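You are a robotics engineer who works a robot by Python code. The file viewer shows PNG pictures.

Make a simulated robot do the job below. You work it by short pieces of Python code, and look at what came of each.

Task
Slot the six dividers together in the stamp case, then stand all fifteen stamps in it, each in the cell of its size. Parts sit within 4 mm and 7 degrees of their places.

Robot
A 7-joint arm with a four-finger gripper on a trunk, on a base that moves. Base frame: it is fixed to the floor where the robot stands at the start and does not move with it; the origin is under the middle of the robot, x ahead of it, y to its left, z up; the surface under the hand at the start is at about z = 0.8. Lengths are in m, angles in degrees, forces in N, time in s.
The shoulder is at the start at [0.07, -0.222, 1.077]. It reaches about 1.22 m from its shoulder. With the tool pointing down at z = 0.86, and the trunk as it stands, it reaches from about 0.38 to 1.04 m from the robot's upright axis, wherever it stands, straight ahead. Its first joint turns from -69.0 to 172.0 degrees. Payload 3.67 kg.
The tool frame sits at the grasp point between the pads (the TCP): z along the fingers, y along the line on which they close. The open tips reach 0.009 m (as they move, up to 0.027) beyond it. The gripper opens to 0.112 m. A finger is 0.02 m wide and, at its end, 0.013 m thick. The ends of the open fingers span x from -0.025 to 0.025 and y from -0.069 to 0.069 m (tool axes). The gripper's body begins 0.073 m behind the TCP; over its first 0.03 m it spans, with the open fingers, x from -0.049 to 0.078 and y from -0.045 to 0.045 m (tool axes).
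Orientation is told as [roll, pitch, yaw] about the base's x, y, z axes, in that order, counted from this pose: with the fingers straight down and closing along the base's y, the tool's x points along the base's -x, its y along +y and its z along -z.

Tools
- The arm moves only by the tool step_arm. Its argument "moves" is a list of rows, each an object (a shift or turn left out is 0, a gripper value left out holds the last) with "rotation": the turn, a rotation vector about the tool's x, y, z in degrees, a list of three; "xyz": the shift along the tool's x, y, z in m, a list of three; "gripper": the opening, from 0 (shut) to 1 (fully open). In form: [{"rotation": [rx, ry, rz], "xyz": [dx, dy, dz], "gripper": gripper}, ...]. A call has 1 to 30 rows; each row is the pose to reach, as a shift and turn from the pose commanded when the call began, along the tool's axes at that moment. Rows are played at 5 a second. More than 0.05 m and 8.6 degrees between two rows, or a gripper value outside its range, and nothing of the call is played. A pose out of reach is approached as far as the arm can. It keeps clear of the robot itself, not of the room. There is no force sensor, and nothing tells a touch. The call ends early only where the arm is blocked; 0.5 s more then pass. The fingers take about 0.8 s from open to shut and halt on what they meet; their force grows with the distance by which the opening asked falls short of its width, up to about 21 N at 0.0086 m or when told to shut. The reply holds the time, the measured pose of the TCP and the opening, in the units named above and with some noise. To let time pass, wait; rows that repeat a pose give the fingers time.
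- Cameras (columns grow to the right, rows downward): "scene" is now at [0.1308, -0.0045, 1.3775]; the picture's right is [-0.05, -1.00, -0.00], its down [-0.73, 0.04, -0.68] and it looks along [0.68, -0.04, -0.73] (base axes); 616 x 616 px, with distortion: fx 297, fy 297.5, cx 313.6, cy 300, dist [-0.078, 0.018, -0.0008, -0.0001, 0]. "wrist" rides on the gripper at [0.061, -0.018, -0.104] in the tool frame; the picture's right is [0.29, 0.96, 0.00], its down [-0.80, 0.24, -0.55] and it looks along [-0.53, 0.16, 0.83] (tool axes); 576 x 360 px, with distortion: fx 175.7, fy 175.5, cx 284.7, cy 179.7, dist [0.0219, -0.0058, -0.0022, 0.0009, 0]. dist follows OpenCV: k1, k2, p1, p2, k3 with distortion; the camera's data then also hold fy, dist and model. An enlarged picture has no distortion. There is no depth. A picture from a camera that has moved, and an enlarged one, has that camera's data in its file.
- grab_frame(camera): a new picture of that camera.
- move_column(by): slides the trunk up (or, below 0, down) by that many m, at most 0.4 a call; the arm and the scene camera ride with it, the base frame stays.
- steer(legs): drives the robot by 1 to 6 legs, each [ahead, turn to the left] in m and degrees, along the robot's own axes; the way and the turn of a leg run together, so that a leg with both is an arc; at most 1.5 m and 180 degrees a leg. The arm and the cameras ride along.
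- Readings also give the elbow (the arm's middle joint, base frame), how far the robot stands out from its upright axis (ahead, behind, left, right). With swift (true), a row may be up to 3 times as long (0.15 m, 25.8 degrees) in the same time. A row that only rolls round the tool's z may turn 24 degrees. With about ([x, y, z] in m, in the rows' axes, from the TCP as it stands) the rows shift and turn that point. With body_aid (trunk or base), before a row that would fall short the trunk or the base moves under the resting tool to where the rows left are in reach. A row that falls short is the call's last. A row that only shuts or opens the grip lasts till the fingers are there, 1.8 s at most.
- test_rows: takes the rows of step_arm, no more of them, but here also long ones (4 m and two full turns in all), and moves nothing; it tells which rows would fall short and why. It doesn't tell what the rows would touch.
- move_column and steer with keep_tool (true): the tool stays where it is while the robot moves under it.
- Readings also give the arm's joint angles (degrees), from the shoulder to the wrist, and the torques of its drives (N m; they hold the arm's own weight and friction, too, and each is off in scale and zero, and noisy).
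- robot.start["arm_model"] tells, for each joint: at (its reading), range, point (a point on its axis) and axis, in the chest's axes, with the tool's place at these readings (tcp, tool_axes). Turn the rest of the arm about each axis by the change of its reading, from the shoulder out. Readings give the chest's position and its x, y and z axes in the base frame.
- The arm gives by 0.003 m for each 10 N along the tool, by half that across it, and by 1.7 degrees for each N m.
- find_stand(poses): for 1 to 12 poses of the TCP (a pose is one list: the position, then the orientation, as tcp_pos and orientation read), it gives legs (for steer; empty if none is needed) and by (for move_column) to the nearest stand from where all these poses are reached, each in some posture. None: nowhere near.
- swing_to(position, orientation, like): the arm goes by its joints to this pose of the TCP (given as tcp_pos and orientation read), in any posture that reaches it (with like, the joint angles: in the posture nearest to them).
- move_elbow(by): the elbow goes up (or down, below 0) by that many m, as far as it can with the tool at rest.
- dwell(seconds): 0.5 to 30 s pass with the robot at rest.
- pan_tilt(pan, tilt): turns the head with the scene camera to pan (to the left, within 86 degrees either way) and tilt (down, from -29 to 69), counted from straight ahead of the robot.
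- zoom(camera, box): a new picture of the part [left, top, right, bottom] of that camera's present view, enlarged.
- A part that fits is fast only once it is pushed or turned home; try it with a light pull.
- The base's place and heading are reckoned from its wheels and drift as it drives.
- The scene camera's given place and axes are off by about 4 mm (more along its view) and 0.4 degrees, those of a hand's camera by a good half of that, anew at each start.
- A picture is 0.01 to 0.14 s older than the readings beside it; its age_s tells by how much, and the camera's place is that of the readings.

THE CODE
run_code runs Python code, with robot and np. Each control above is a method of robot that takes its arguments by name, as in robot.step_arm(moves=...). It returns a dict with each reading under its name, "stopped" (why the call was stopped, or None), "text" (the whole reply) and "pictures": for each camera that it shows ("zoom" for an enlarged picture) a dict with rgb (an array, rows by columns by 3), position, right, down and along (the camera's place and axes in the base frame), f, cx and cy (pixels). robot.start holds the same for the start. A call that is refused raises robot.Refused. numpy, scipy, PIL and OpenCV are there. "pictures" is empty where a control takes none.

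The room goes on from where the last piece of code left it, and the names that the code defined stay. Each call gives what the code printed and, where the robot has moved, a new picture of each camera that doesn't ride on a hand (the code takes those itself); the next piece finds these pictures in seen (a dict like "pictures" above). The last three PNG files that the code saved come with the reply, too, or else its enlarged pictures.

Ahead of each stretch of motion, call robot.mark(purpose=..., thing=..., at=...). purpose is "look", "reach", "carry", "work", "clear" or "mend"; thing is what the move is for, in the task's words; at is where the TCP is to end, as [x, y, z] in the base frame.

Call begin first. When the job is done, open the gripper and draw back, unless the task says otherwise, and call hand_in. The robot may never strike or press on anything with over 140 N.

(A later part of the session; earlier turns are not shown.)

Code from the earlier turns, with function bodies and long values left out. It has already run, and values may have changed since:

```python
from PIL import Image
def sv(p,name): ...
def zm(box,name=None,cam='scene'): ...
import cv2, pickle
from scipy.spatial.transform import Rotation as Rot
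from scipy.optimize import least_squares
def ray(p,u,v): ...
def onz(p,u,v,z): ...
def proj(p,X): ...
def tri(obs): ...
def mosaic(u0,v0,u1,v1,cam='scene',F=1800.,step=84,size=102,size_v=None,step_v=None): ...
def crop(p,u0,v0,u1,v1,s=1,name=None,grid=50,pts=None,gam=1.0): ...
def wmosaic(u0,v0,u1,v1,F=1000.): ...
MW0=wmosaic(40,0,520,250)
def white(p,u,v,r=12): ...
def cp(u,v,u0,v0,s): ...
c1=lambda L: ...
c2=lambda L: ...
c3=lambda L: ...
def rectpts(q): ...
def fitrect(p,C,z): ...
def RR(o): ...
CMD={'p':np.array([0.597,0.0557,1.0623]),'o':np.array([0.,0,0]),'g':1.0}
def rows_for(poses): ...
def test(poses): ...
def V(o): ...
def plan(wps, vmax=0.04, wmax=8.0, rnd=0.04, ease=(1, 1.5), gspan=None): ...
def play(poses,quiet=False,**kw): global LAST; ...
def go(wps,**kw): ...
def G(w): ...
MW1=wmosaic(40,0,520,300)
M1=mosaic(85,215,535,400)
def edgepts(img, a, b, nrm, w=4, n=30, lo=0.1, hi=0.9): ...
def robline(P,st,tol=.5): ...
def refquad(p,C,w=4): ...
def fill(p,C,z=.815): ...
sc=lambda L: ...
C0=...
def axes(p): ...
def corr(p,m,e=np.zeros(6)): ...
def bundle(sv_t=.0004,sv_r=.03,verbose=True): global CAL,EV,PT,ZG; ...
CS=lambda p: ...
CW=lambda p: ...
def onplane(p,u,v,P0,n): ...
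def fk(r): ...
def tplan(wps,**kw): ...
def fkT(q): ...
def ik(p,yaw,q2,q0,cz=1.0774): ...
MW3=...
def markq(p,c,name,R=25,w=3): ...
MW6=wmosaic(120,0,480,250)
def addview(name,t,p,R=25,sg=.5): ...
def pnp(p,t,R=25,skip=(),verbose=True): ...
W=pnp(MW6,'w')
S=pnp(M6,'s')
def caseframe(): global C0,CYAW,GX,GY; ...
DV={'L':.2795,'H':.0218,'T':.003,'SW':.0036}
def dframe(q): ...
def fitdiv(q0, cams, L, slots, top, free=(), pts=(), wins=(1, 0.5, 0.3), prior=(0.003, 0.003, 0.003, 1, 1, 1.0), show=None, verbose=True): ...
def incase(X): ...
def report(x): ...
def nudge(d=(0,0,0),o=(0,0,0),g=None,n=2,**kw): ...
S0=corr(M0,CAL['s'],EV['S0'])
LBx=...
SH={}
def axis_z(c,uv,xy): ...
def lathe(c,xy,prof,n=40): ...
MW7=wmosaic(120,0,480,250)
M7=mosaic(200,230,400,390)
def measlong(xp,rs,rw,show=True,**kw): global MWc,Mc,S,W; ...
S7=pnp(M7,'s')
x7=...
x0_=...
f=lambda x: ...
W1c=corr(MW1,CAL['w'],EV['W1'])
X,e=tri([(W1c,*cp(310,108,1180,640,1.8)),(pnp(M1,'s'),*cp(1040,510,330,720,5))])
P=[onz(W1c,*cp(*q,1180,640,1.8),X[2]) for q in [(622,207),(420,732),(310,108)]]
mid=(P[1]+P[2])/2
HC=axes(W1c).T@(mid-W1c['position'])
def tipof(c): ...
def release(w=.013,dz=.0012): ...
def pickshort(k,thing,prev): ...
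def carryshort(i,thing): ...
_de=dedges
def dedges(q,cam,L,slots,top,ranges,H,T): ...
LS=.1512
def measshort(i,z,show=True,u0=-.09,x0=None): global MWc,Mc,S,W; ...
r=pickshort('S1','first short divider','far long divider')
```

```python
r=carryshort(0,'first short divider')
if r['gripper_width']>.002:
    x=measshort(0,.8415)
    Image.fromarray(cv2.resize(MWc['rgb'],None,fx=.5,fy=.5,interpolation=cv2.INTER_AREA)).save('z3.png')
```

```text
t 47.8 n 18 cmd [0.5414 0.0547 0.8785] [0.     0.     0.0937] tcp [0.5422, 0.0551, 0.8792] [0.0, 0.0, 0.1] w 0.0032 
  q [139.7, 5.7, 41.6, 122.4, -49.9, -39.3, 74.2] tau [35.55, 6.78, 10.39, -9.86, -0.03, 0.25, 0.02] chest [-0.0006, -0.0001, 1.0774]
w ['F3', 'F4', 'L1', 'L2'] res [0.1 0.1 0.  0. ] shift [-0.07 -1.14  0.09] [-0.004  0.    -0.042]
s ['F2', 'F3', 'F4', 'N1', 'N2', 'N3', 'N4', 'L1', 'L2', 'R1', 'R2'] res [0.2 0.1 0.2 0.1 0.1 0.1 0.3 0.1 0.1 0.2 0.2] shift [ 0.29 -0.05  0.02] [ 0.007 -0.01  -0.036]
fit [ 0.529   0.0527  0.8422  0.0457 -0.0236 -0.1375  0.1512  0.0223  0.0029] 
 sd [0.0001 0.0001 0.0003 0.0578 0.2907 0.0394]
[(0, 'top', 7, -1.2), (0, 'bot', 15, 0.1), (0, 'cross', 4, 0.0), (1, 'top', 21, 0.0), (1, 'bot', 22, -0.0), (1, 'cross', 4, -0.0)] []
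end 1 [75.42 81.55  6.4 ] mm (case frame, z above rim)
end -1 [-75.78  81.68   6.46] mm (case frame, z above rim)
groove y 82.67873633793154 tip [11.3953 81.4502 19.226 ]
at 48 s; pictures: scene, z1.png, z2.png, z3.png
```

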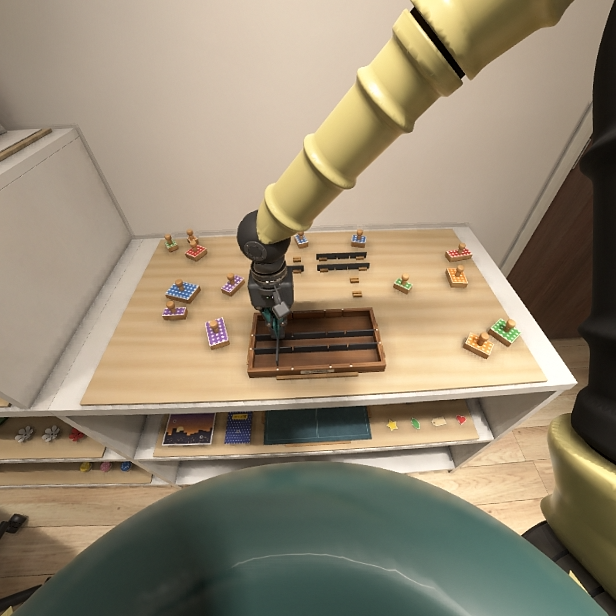

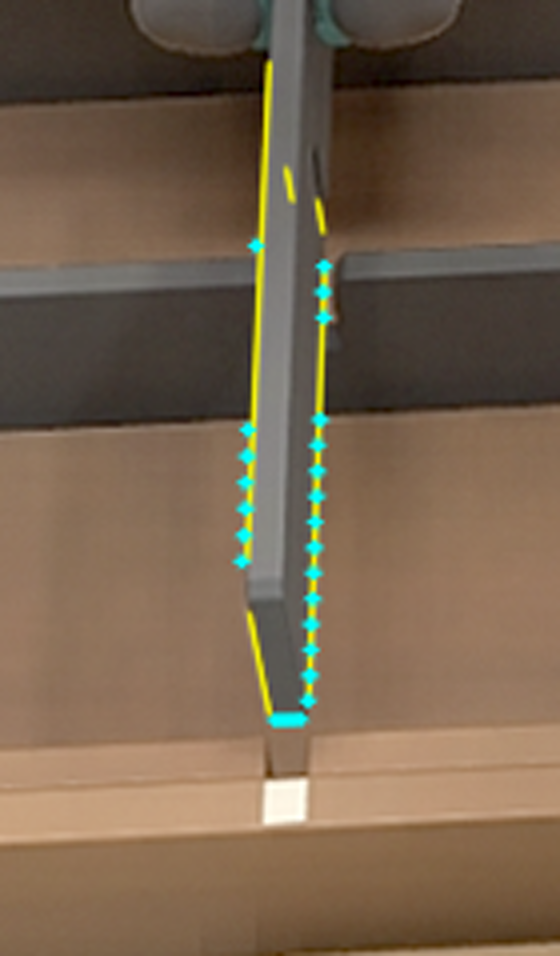

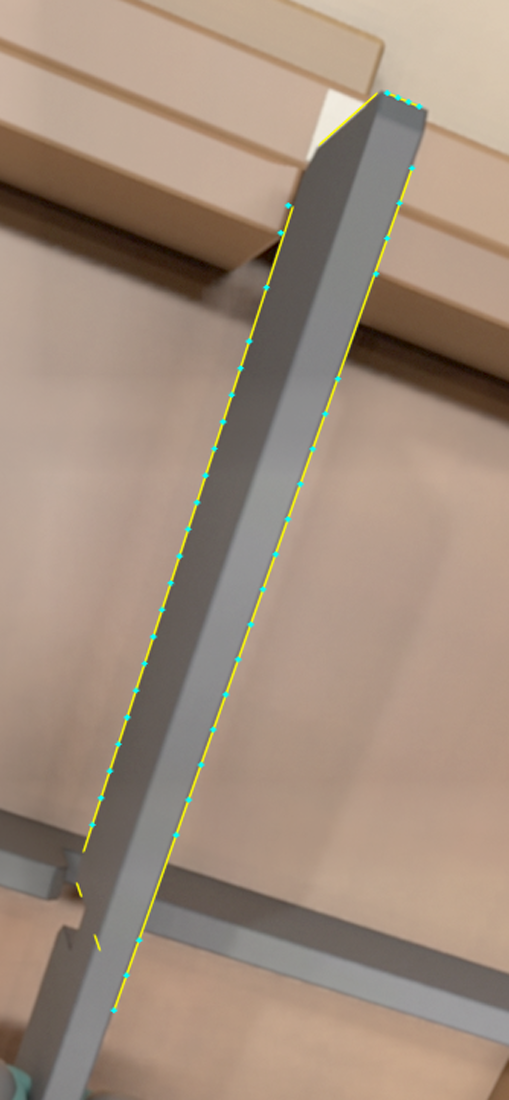

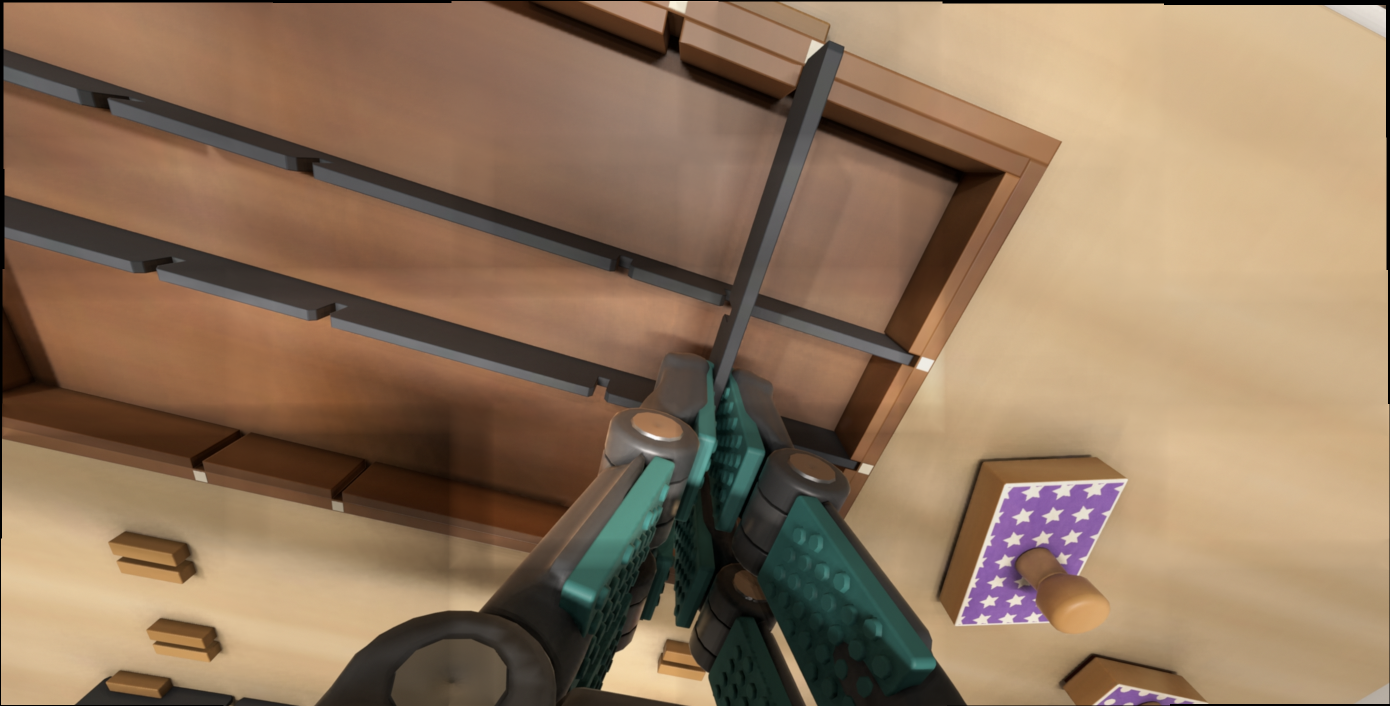

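```python
robot.mark(purpose='carry',thing='first short divider',at=list(CMD['p']+[.0002,.001,-.005]))
nudge([.0002,.001,-.005])
x=measshort(0,.8373,show=False)
_=crop(Mc,190,330,350,520,5,'z1.png',gam=.6,grid=10)
```

```text
t 48.5 n 2 cmd [0.5416 0.0557 0.8735] [0.     0.     0.0937] tcp [0.5418, 0.0548, 0.8736] [0.0, -0.1, 0.2] w 0.0032 
  q [139.5, 5.2, 41.3, 122.3, -50.1, -38.8, 74.3] tau [33.66, 6.86, 10.7, -9.99, 0.05, 0.26, 0.19] chest [-0.0006, -0.0002, 1.0774]
w ['F3', 'F4', 'L1', 'L2'] res [0.1 0.2 0.  0. ] shift [ 0.39 -0.59 -0.21] [ 0.001 -0.001 -0.072]
s ['F2', 'F3', 'F4', 'N1', 'N2', 'N3', 'N4', 'L1', 'L2', 'R1', 'R2'] res [0.3 0.1 0.2 0.  0.1 0.1 0.3 0.1 0.1 0.2 0.2] shift [0.2  0.04 0.07] [ 0.01  -0.011 -0.027]
fit [ 0.5293  0.0536  0.8377  0.0754  0.0017 -0.1234  0.1512  0.0223  0.0029] 
 sd [0.0001 0.0001 0.0003 0.0586 0.2904 0.04  ]
[(0, 'top', 6, -1.6), (0, 'bot', 15, -0.2), (0, 'cross', 4, 0.0), (1, 'top', 20, 0.0), (1, 'bot', 22, 0.0), (1, 'cross', 4, -0.0)] []
end 1 [75.7  82.49  1.92] mm (case frame, z above rim)
end -1 [-75.5   82.54   1.91] mm (case frame, z above rim)
groove y 82.67873633793154 tip [11.6863 82.3238 14.7409]
at 49 s; pictures: scene, z1.png
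```

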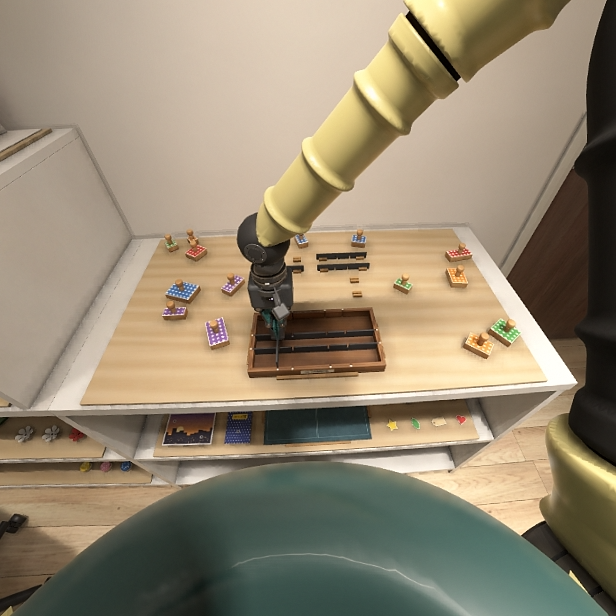

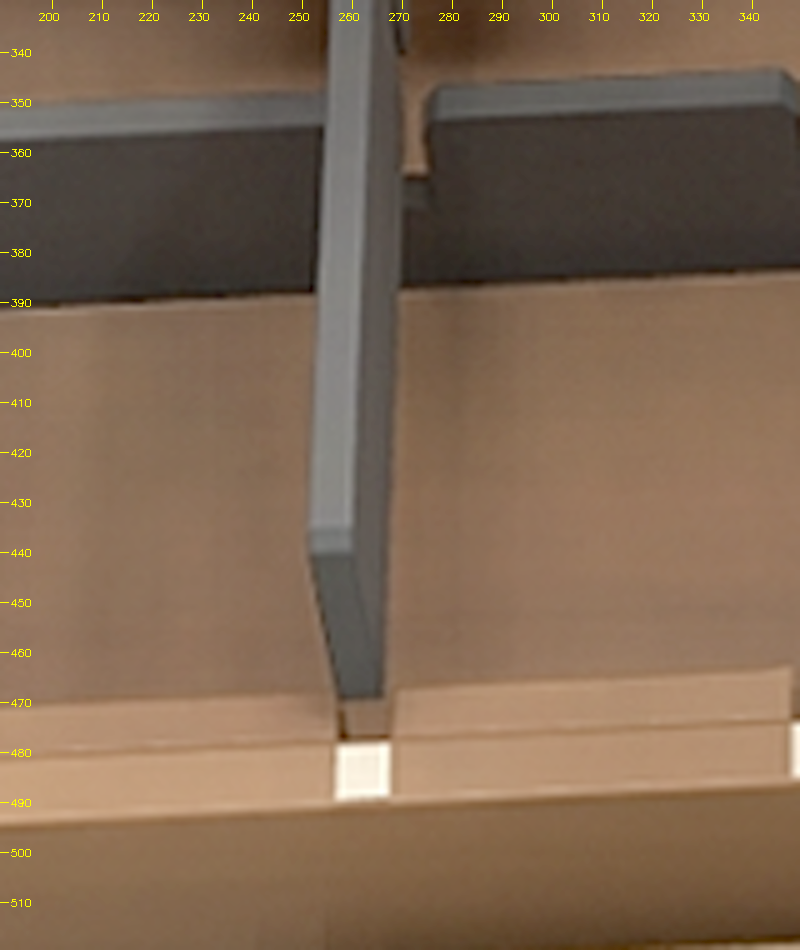

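```python
def hand(c):
    # orientation of the hand as seen against the case
    return Rot.from_matrix(axes(c)@axes(CW(MW0)).T).as_euler('xyz',degrees=True)
print(hand(W),incase(tipof(W))*1e3)
robot.mark(purpose='work',thing='first short divider',at=list(CMD['p']+[0,0,-.025]))
nudge([0,.0001,-.006],n=3)
x=measshort(0,.8317,show=False,u0=-.07);print(hand(W))
_=crop(Mc,190,330,350,520,5,'z1.png',gam=.6,grid=10)
```

```text
[ 0.135  -0.0724 -0.0496] [11.6863 82.3238 14.7409]
t 49.6 n 3 cmd [0.5416 0.0558 0.8675] [0.     0.     0.0937] tcp [0.542, 0.0554, 0.8682] [-0.1, 0.0, 0.2] w 0.0032 
  q [139.1, 4.7, 40.9, 122.3, -50.3, -38.1, 74.6] tau [33.12, 7.69, 10.39, -9.31, 0.01, 0.2, 0.12] chest [-0.0005, -0.0002, 1.0774]
w ['F3', 'F4', 'L1', 'L2'] res [0.1 0.2 0.1 0.1] shift [-0.2   1.13  0.22] [ 0.043  0.012 -0.08 ]
s ['F2', 'F3', 'F4', 'N1', 'N2', 'N3', 'N4', 'L1', 'L2', 'R1', 'R2'] res [0.3 0.1 0.1 0.1 0.1 0.1 0.3 0.1 0.1 0.2 0.2] shift [0.09 0.06 0.17] [ 0.011 -0.012 -0.034]
fit [ 0.5292  0.0548  0.8253  0.0388  0.0204 -1.1134  0.1512  0.0223  0.0029] 
 sd [0.003  0.0002 0.0016 0.059  0.2939 0.2142]
[(0, 'top', 5, -0.3), (0, 'bot', 14, 0.4), (1, 'top', 19, 0.0), (1, 'bot', 23, -0.0)] []
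end 1 [ 75.6   83.64 -10.51] mm (case frame, z above rim)
end -1 [-75.6   83.79 -10.57] mm (case frame, z above rim)
groove y 82.67873633793154 tip [11.5806 82.7693  8.4225]
[ 0.0165 -0.0645 -0.0607]
at 50 s; pictures: scene, z1.png
```

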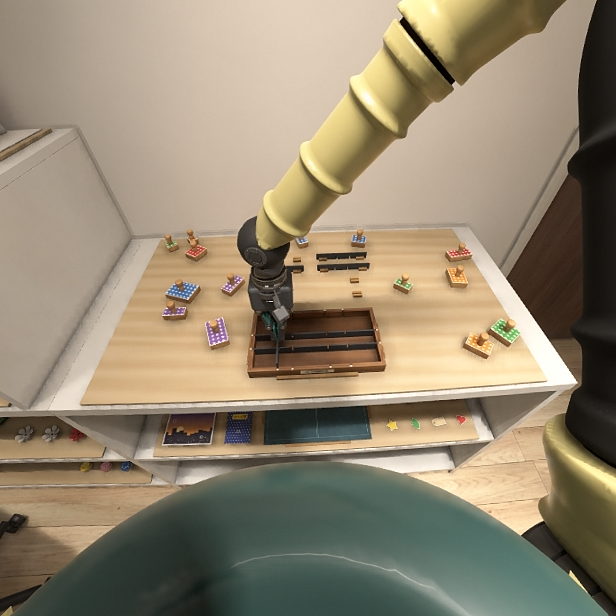

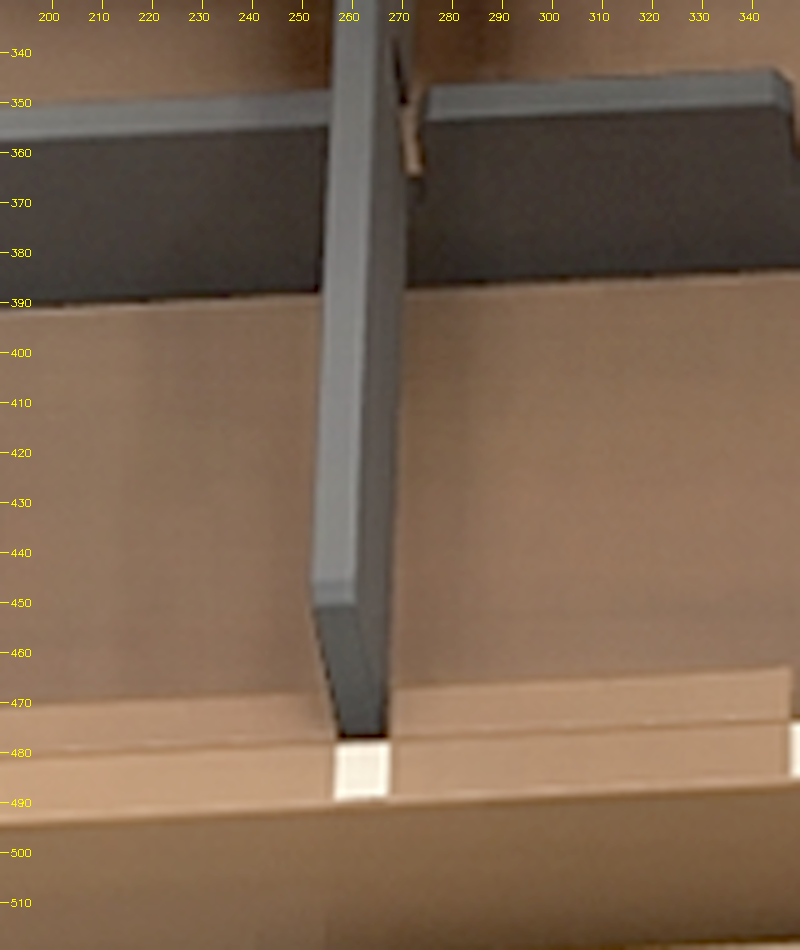

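```python
def handnow():
    global MWc,W
    MWc=wmosaic(40,0,520,250);W=pnp(MWc,'w');print('tip',incase(tipof(W))*1e3,'hand',hand(W));return incase(tipof(W))
go([(CMD['p']+[0,0,-.0192],CMD['o'].copy(),0)],vmax=.007,ease=(.7,1))
handnow();Mc=mosaic(235,290,400,390)
_=crop(Mc,100,200,500,540,3,'z1.png',gam=.6,grid=50)
Image.fromarray(cv2.resize(MWc['rgb'],None,fx=.5,fy=.5,interpolation=cv2.INTER_AREA)).save('z2.png')
```

```text
t 50.8 n 5 cmd [0.5416 0.0558 0.8483] [0.     0.     0.0937] tcp [0.5425, 0.0567, 0.8492] [0.0, -0.1, 0.1] w 0.0032 
  q [138.2, 3.3, 39.6, 122.3, -51.2, -35.9, 75.2] tau [31.32, 4.78, 8.8, -8.37, -0.01, 0.31, 0.08] chest [-0.001, -0.0002, 1.0776]
w ['F3', 'F4', 'N1', 'L1', 'L2'] res [0.3 0.  0.3 0.2 0.6] shift [ 1.69 -0.5   0.55] [-0.033  0.016  0.058]
tip [11.901  82.6627 -9.0028] hand [ 0.1019  0.0095 -0.035 ]
at 51 s; pictures: scene, z1.png, z2.png
```

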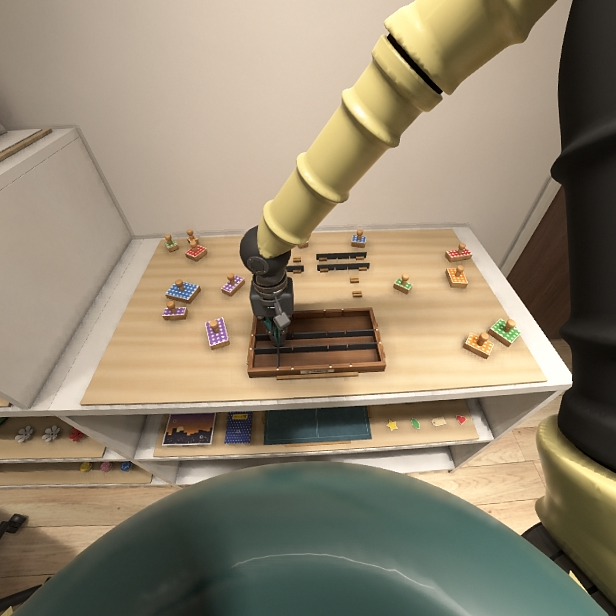

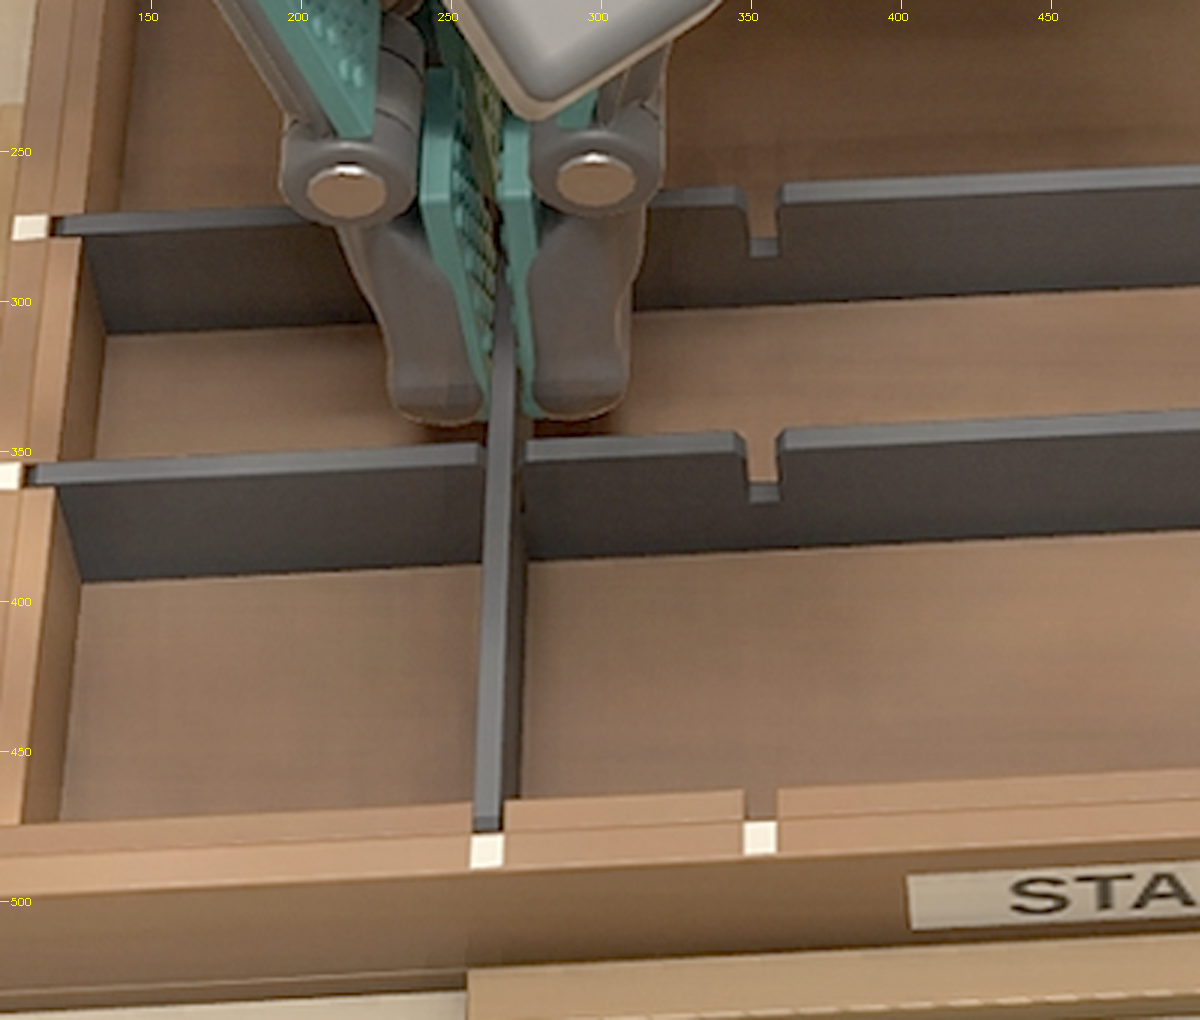

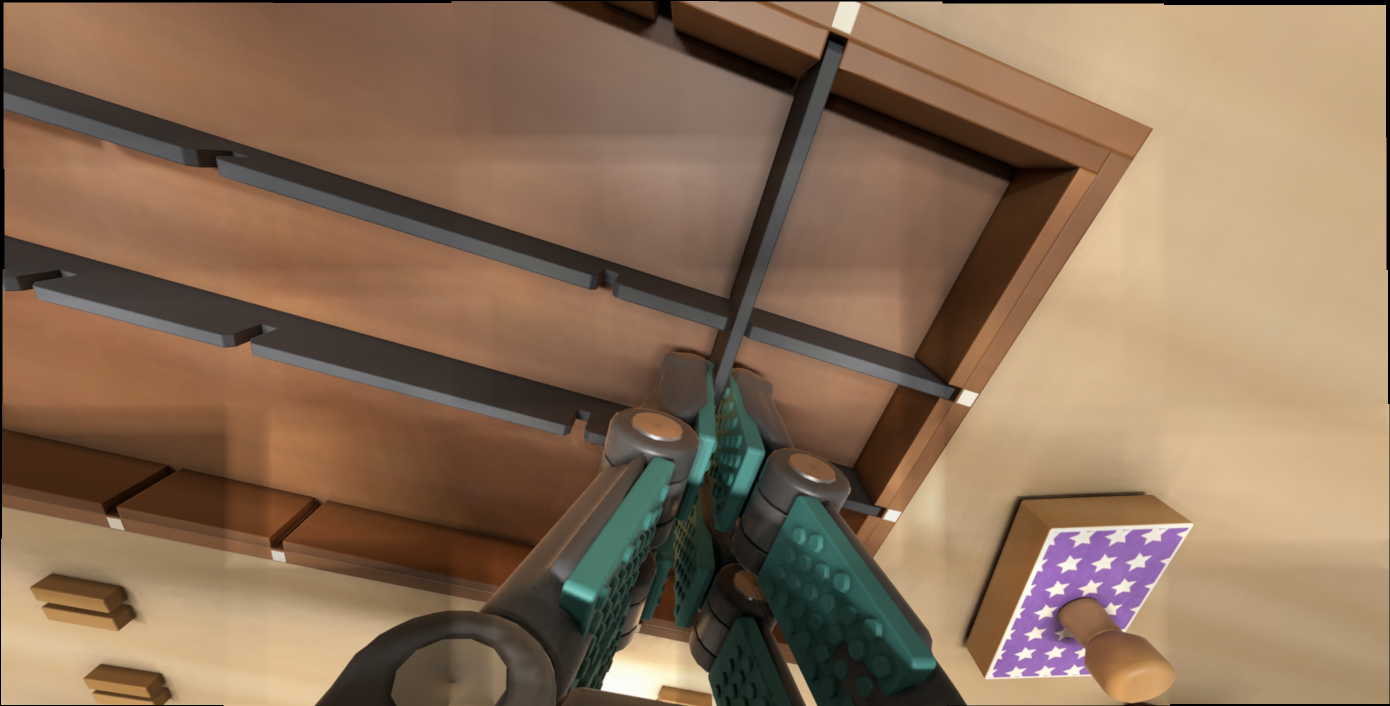

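```python
def carryshort(i,thing,off=(-.0002,.0021),z=.8765):
    p0,o0=CMD['p'].copy(),CMD['o'].copy()
    tg=C0+Rot.from_euler('z',CYAW,degrees=True).apply([GX[0],GY[i],0])+[*off,0];tg[2]=z
    robot.mark(purpose='carry',thing=thing,at=list(tg))
    return go([([*p0[:2],.906],o0,0),([*tg[:2],.906],CYAW,0),(tg,CYAW,0)],rnd=.02,vmax=.03,ease=(2,2))
r=pickshort('S2','second short divider','first short divider')
if r['gripper_width']>.002:
    r=carryshort(1,'second short divider')
if r['gripper_width']>.002:
    x=measshort(1,.840);print(hand(W))
    Image.fromarray(cv2.resize(MWc['rgb'],None,fx=.5,fy=.5,interpolation=cv2.INTER_AREA)).save('z3.png')
```

```text
t 55.8 n 17 cmd [0.7849 0.0802 0.846 ] [ 0.  0. 90.] tcp [0.7844, 0.0801, 0.846] [0.0, -0.3, 90.0] w 0.0032 
  q [112.9, 11.4, 55.9, 86.8, -63.1, -64.4, -27.6] tau [50.26, 3.69, 17.48, -10.8, -0.14, 0.3, 0.02] chest [-0.0006, -0.0001, 1.0777]
t 59.9 n 18 cmd [0.5416 0.0248 0.8765] [0.     0.     0.0937] tcp [0.5416, 0.025, 0.8757] [-0.1, 0.3, 0.2] w 0.0032 
  q [139.6, 8.8, 40.2, 124.1, -52.2, -39.8, 73.6] tau [32.93, 4.33, 10.83, -9.83, -0.13, 0.24, -0.01] chest [-0.0006, -0.0002, 1.0771]
w ['F3', 'F4', 'N1', 'L1', 'L2'] res [0.2 0.1 0.1 0.2 0.1] shift [-0.21  0.5   0.78] [ 0.051 -0.006 -0.024]
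s ['F3', 'F4', 'N1', 'N2', 'N3', 'N4', 'L1', 'L2', 'R1', 'R2'] res [0.2 0.2 0.1 0.1 0.1 0.2 0.1 0.1 0.2 0.2] shift [ 0.06 -0.09  0.12] [ 0.    -0.007 -0.015]
fit [ 0.5283  0.0231  0.8378  0.2817  0.0933 -0.1114  0.1512  0.0223  0.0029] 
 sd [0.0001 0.0001 0.0003 0.0588 0.3058 0.0403]
[(0, 'top', 5, -1.6), (0, 'bot', 14, -0.0), (0, 'cross', 4, 0.1), (1, 'top', 21, -0.0), (1, 'bot', 20, 0.0), (1, 'cross', 4, 0.0)] []
end 1 [74.7 52.3  2.1] mm (case frame, z above rim)
end -1 [-76.5   51.81   1.85] mm (case frame, z above rim)
groove y 51.61765610636433 tip [11.2846 51.7913 16.9577]
[0.0242 0.2485 0.0724]
at 60 s; pictures: scene, z1.png, z2.png, z3.png
```

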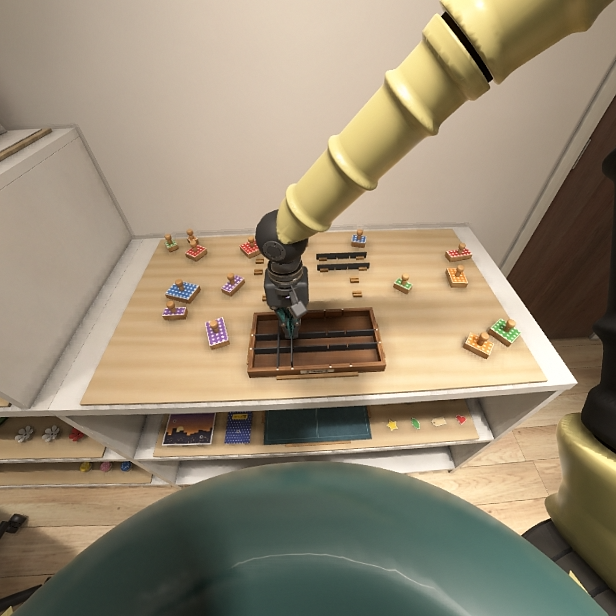

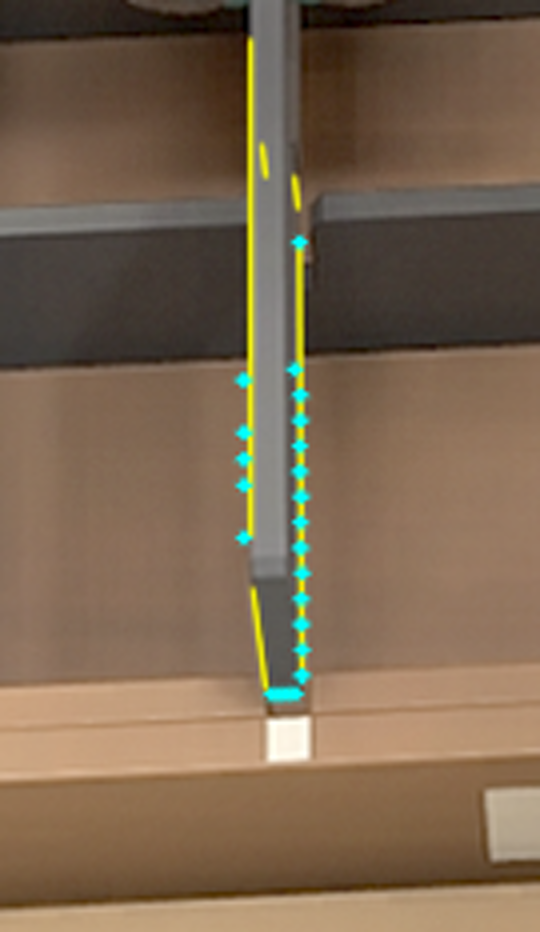

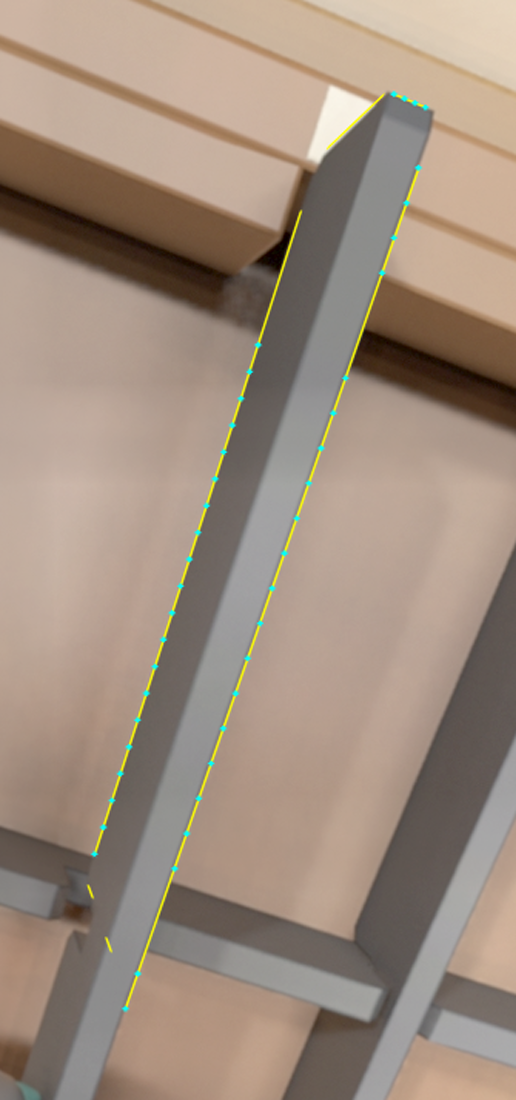

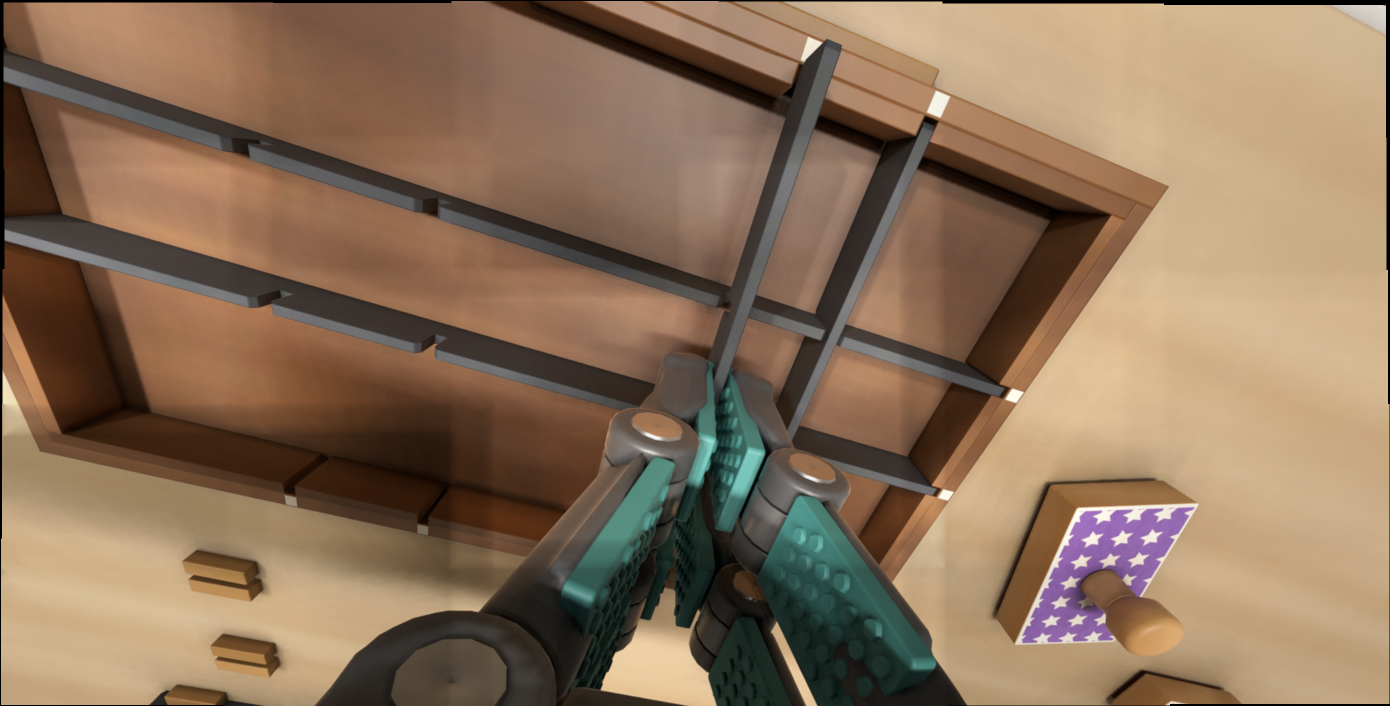

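```python
def dedges(q,cam,L,slots,top,ranges,H,T):
    E=_de(q,cam,L,slots,top,ranges,H,T)
    if not top and ranges[0][0]<-L/2:
        E.append(('cross',[-L/2,-T*.3,H-.0021],[-L/2,T*.3,H-.0021],[-1. if cam['position'][2]<1.2 else 1.,0,0]))
    return E
def fitshort(i,show=True):
    rb=lambda c:{**c,'_R':c['rgb'][...,2].astype(np.float32)-c['rgb'][...,0]}
    c=C0+Rot.from_euler('z',CYAW,degrees=True).apply([0,GY[i],0]);t=tipof(W)
    x=fitdiv([t[0]-.0116,t[1]+.0002,t[2]-.0128,CYAW,-hand(W)[1],0],[(rb(S),[(-.09,-.022)],4,('top','bot')),(W,[(-.09,-.022)],14,('top','bot','cross')),(S,[(-.09,-.022)],4,('cross',))],LS,list(GX),False,show=show,prior=(.003,.003,.001,1,.2,.7))
    report(x);print('groove y',GY[i]*1e3,'tip',incase(t)*1e3,'hand',hand(W));return x
def measshort(i,show=True):
    global MWc,Mc,W,S
    MWc=wmosaic(40,0,520,250);Mc=mosaic(235,290,400,390)
    W=pnp(MWc,'w');S=pnp(Mc,'s');return fitshort(i,show)
x=fitshort(1)
```

```text
fit [ 0.5273  0.0235  0.8351  0.9448 -4.1155  0.0343  0.1512  0.0223  0.0029] 
 sd [0.0003 0.0001 0.0009 0.1152 0.697  0.0571]
[(0, 'top', 14, -0.5), (0, 'bot', 14, -0.4), (1, 'top', 20, 0.0), (1, 'bot', 19, 0.1), (1, 'cross', 4, -0.0), (2, 'cross', 4, 0.3)] []
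end 1 [73.43 53.63 -6.14] mm (case frame, z above rim)
end -1 [-77.36  51.39   4.71] mm (case frame, z above rim)
groove y 51.61765610636433 tip [11.2846 51.7913 16.9577] hand [0.0242 0.2485 0.0724]
at 60 s; pictures: z1.png, z2.png, z3.png
```

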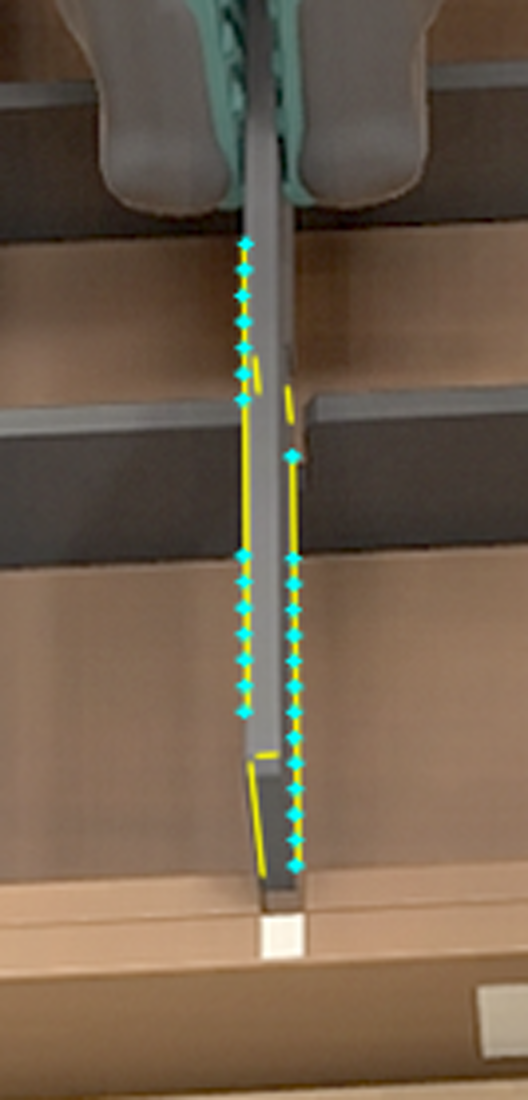

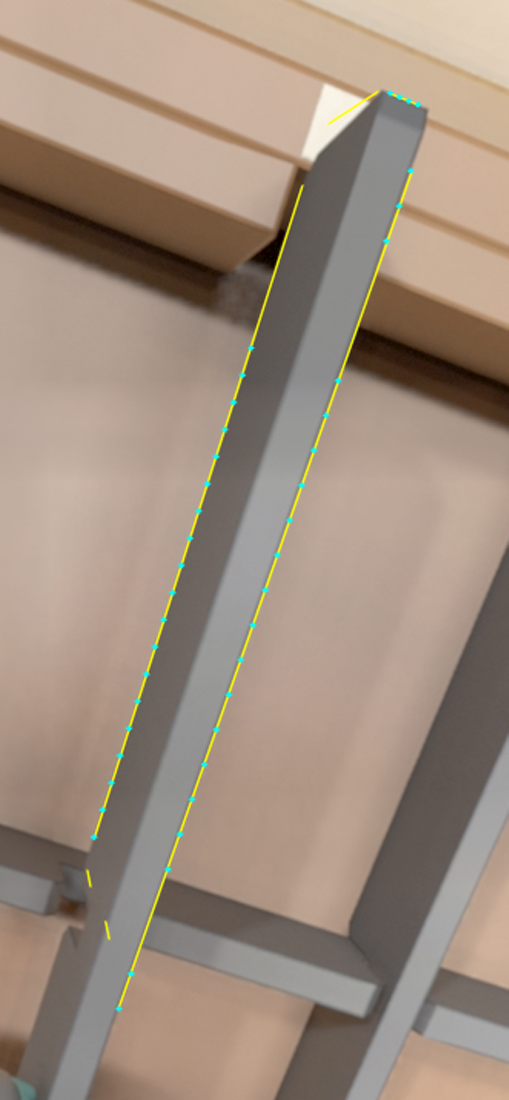

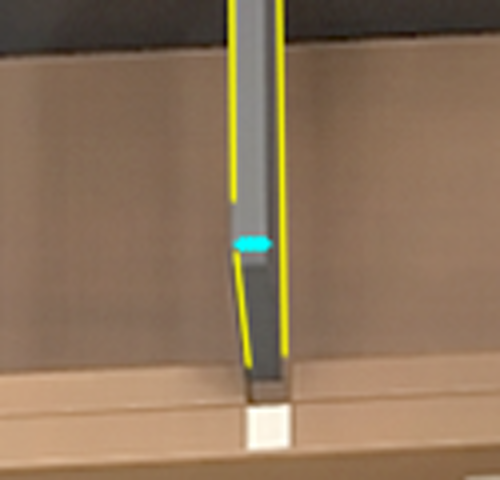

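```python
_ls=least_squares
def least_squares(f,x0,loss='linear',f_scale=1.,**kw):
    if loss!='cauchy': return _ls(f,x0,loss=loss,f_scale=f_scale,**kw)
    n=len(x0)
    def g(x):
        r=f(x);d=r[:-n];return np.r_[np.sign(d)*f_scale*np.sqrt(np.log1p((d/f_scale)**2)),r[-n:]]
    return _ls(g,x0,**kw)
def dedges(q,cam,L,slots,top,ranges,H,T):
    E=_de(q,cam,L,slots,top,ranges,H,T)
    if not top and ranges[0][0]<-L/2:
        sc_=cam['position'][2]>1.2
        E.append(('cross',[-L/2,-T*.3,H-.0021],[-L/2,T*.3,H-.0021],[1. if sc_ else -1.,0,0]))
        if sc_: E.append(('crossb',[-L/2,-T*.3,.0021],[-L/2,T*.3,.0021],[-1.,0,0]))
    return E
def fitshort(i,show=True,dz=.0138):
    rb=lambda c:{**c,'_R':c['rgb'][...,2].astype(np.float32)-c['rgb'][...,0]}
    t=tipof(W)
    x=fitdiv([t[0]-.012,t[1]+.0002,t[2]-dz,CYAW,-hand(W)[1],0],[(rb(S),[(-.09,-.022)],4,('top','bot')),(W,[(-.09,-.022)],14,('top','bot','cross')),(S,[(-.09,-.022)],7,('cross','crossb'))],LS,list(GX),False,show=show,prior=(.003,.003,.002,1,.15,.7))
    report(x);print('groove y',GY[i]*1e3,'tip',incase(t)*1e3,'hand',hand(W));return x
x=fitshort(1)
```

```text
fit [ 0.5282  0.0232  0.8375  0.3631 -0.3752 -0.1022  0.1512  0.0223  0.0029] 
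 sd [0.     0.     0.0002 0.038  0.1411 0.0387]
[(0, 'top', 13, -0.2), (0, 'bot', 13, -0.1), (1, 'top', 21, 0.0), (1, 'bot', 20, 0.0), (1, 'cross', 4, -0.0), (2, 'cross', 4, 0.6), (2, 'crossb', 4, -0.2)] []
end 1 [74.6  52.47  1.16] mm (case frame, z above rim)
end -1 [-76.59  51.76   2.15] mm (case frame, z above rim)
groove y 51.61765610636433 tip [11.2846 51.7913 16.9577] hand [0.0242 0.2485 0.0724]
at 60 s; pictures: z1.png, z2.png, z3.png
```

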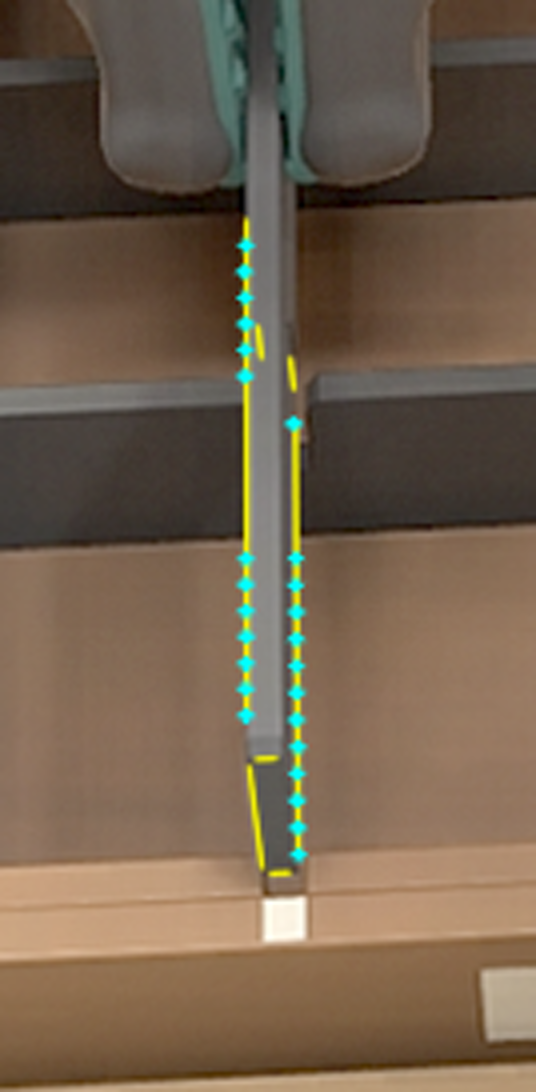

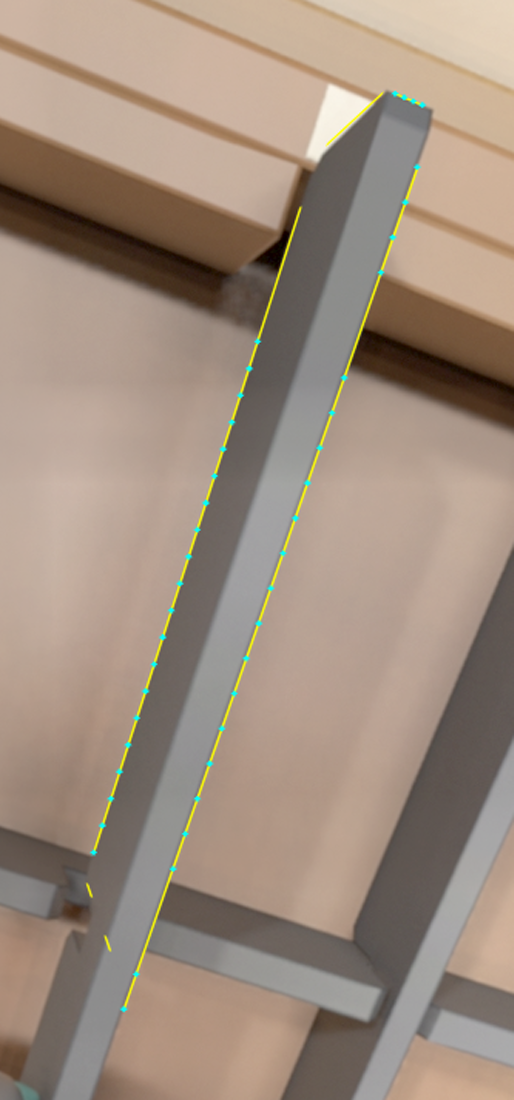

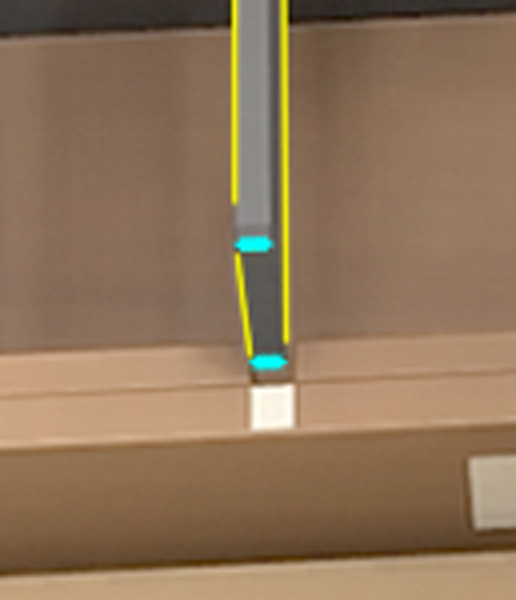

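```python
robot.mark(purpose='carry',thing='second short divider',at=list(CMD['p']+[.001,-.00055,-.0004]))
nudge([.001,-.00055,-.0004],[0,-.1,-.33],n=1)
x=measshort(1,show=False);_=crop(Mc,270,330,430,520,4,'z1.png',gam=.6,grid=10)
```

```text
t 60.5 n 1 cmd [0.5426 0.0242 0.8761] [ 0.     -0.1    -0.2363] tcp [0.5434, 0.0249, 0.8745] [0.0, -0.2, -0.3] w 0.0032 
  q [139.9, 8.5, 39.9, 124.2, -52.5, -39.2, 74.3] tau [32.93, 4.82, 8.9, -9.68, 0.1, 0.17, 0.07] chest [-0.0007, 0.0001, 1.0771]
w ['F3', 'F4', 'N1', 'N2', 'L1', 'L2'] res [0.2 0.2 0.2 0.2 0.2 0.1] shift [ 0.58 -0.61 -0.  ] [ 0.048 -0.008  0.092]
s ['F3', 'F4', 'N1', 'N2', 'N3', 'N4', 'L1', 'L2', 'R1', 'R2'] res [0.2 0.3 0.2 0.2 0.  0.2 0.1 0.2 0.3 0.3] shift [ 0.27 -0.41 -0.01] [-0.001 -0.007 -0.035]
fit [ 0.53    0.023   0.8366 -0.1176  0.0627 -0.0526  0.1512  0.0223  0.0029] 
 sd [0.     0.     0.0002 0.037  0.1409 0.038 ]
[(0, 'top', 13, -0.1), (0, 'bot', 14, -0.0), (1, 'top', 21, -0.0), (1, 'bot', 21, -0.0), (1, 'cross', 4, -0.0), (2, 'cross', 4, 0.6), (2, 'crossb', 4, -0.4)] []
end 1 [76.35 51.65  0.88] mm (case frame, z above rim)
end -1 [-74.85  52.21   0.72] mm (case frame, z above rim)
groove y 51.61765610636433 tip [12.9001 51.4959 16.1486] hand [ 0.0733 -0.1909 -0.4067]
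at 60 s; pictures: scene, z1.png
```

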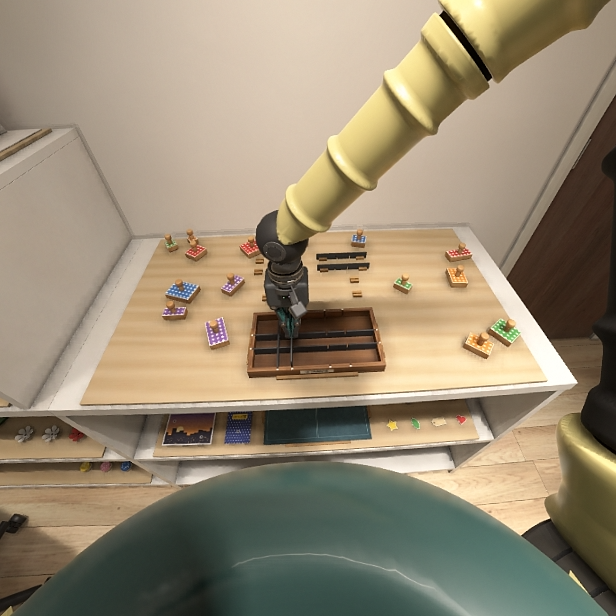

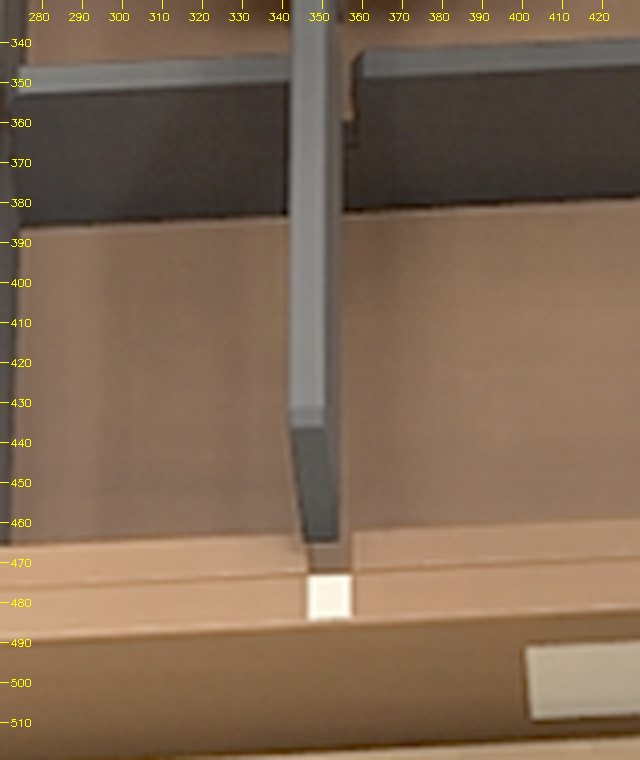

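```python
p0,o0=CMD['p'].copy(),CMD['o'].copy()
robot.mark(purpose='work',thing='second short divider',at=list(p0+[-.0005,-.0004,-.024]))
play([(p0+[-.0004,-.0003,-.0003],o0+[0,0,.1],0),(p0+[-.0005,-.0003,-.002],o0+[0,0,.12],0),(p0+[-.0005,-.0004,-.0045],o0+[0,0,.15],0)])
t=handnow();Mc=mosaic(235,290,400,390);_=crop(Mc,270,330,430,520,4,'z1.png',gam=.6,grid=10)
```

```text
t 61.4 n 3 cmd [0.5421 0.0238 0.8716] [ 0.     -0.1    -0.0863] tcp [0.543, 0.0244, 0.8719] [0.1, -0.5, -0.3] w 0.0032 
  q [139.9, 8.1, 39.5, 124.5, -52.9, -38.5, 74.7] tau [32.93, 5.74, 9.93, -9.6, 0.06, 0.15, 0.16] chest [-0.0007, -0.0001, 1.0772]
w ['F3', 'F4', 'N1', 'L1', 'L2'] res [0.1 0.1 0.1 0.2 0.1] shift [-0.18 -0.48  0.27] [ 0.156  0.03  -0.019]
tip [12.1366 50.8124 13.1436] hand [ 0.0188 -0.5083 -0.3875]
at 61 s; pictures: scene, z1.png
```

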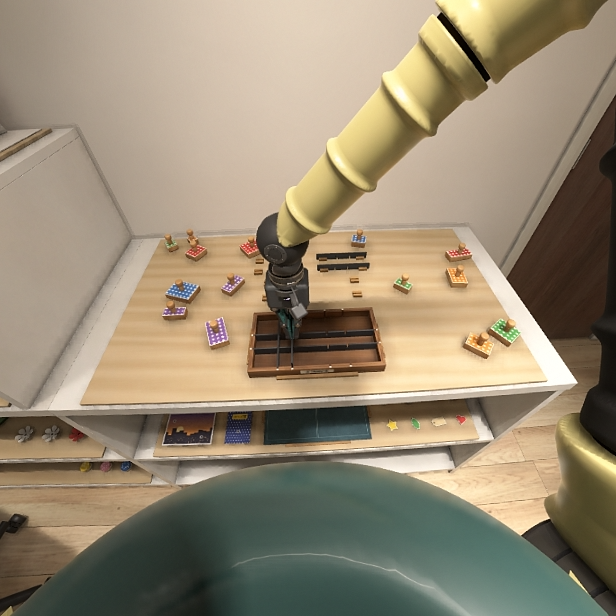

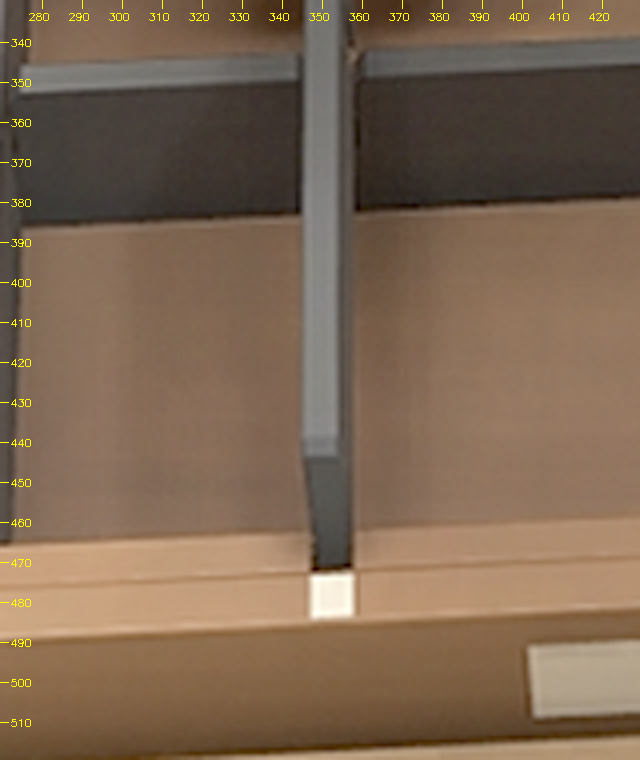

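```python
p0,o0=CMD['p'].copy(),CMD['o'].copy()
play([(p0+[0,.0004,.0005],o0+[0,.1,.2],0),(p0+[0,.0007,.0003],o0+[0,.1,.3],0),(p0+[0,.0007,-.0015],o0+[0,.1,.3],0)])
t=handnow();Mc=mosaic(235,290,400,390);_=crop(Mc,270,330,430,520,4,'z1.png',gam=.6,grid=10)
```

```text
t 62.5 n 3 cmd [0.5421 0.0245 0.8701] [0.     0.     0.2137] tcp [0.5438, 0.0242, 0.8697] [0.1, 0.2, 0.1] w 0.0032 
  q [139.4, 8.3, 39.6, 124.2, -52.7, -38.8, 73.9] tau [33.27, 5.48, 10.6, -8.9, -0.12, -0.18, -0.01] chest [0.0003, -0.0001, 1.0764]
w ['F3', 'F4', 'N1', 'L1', 'L2'] res [0.1 0.1 0.1 0.3 0.3] shift [ 0.48 -0.19  1.34] [-0.061 -0.141  0.134]
tip [12.0349 51.3676 11.3717] hand [-0.0199 -0.1053  0.1194]
at 62 s; pictures: scene, z1.png
```

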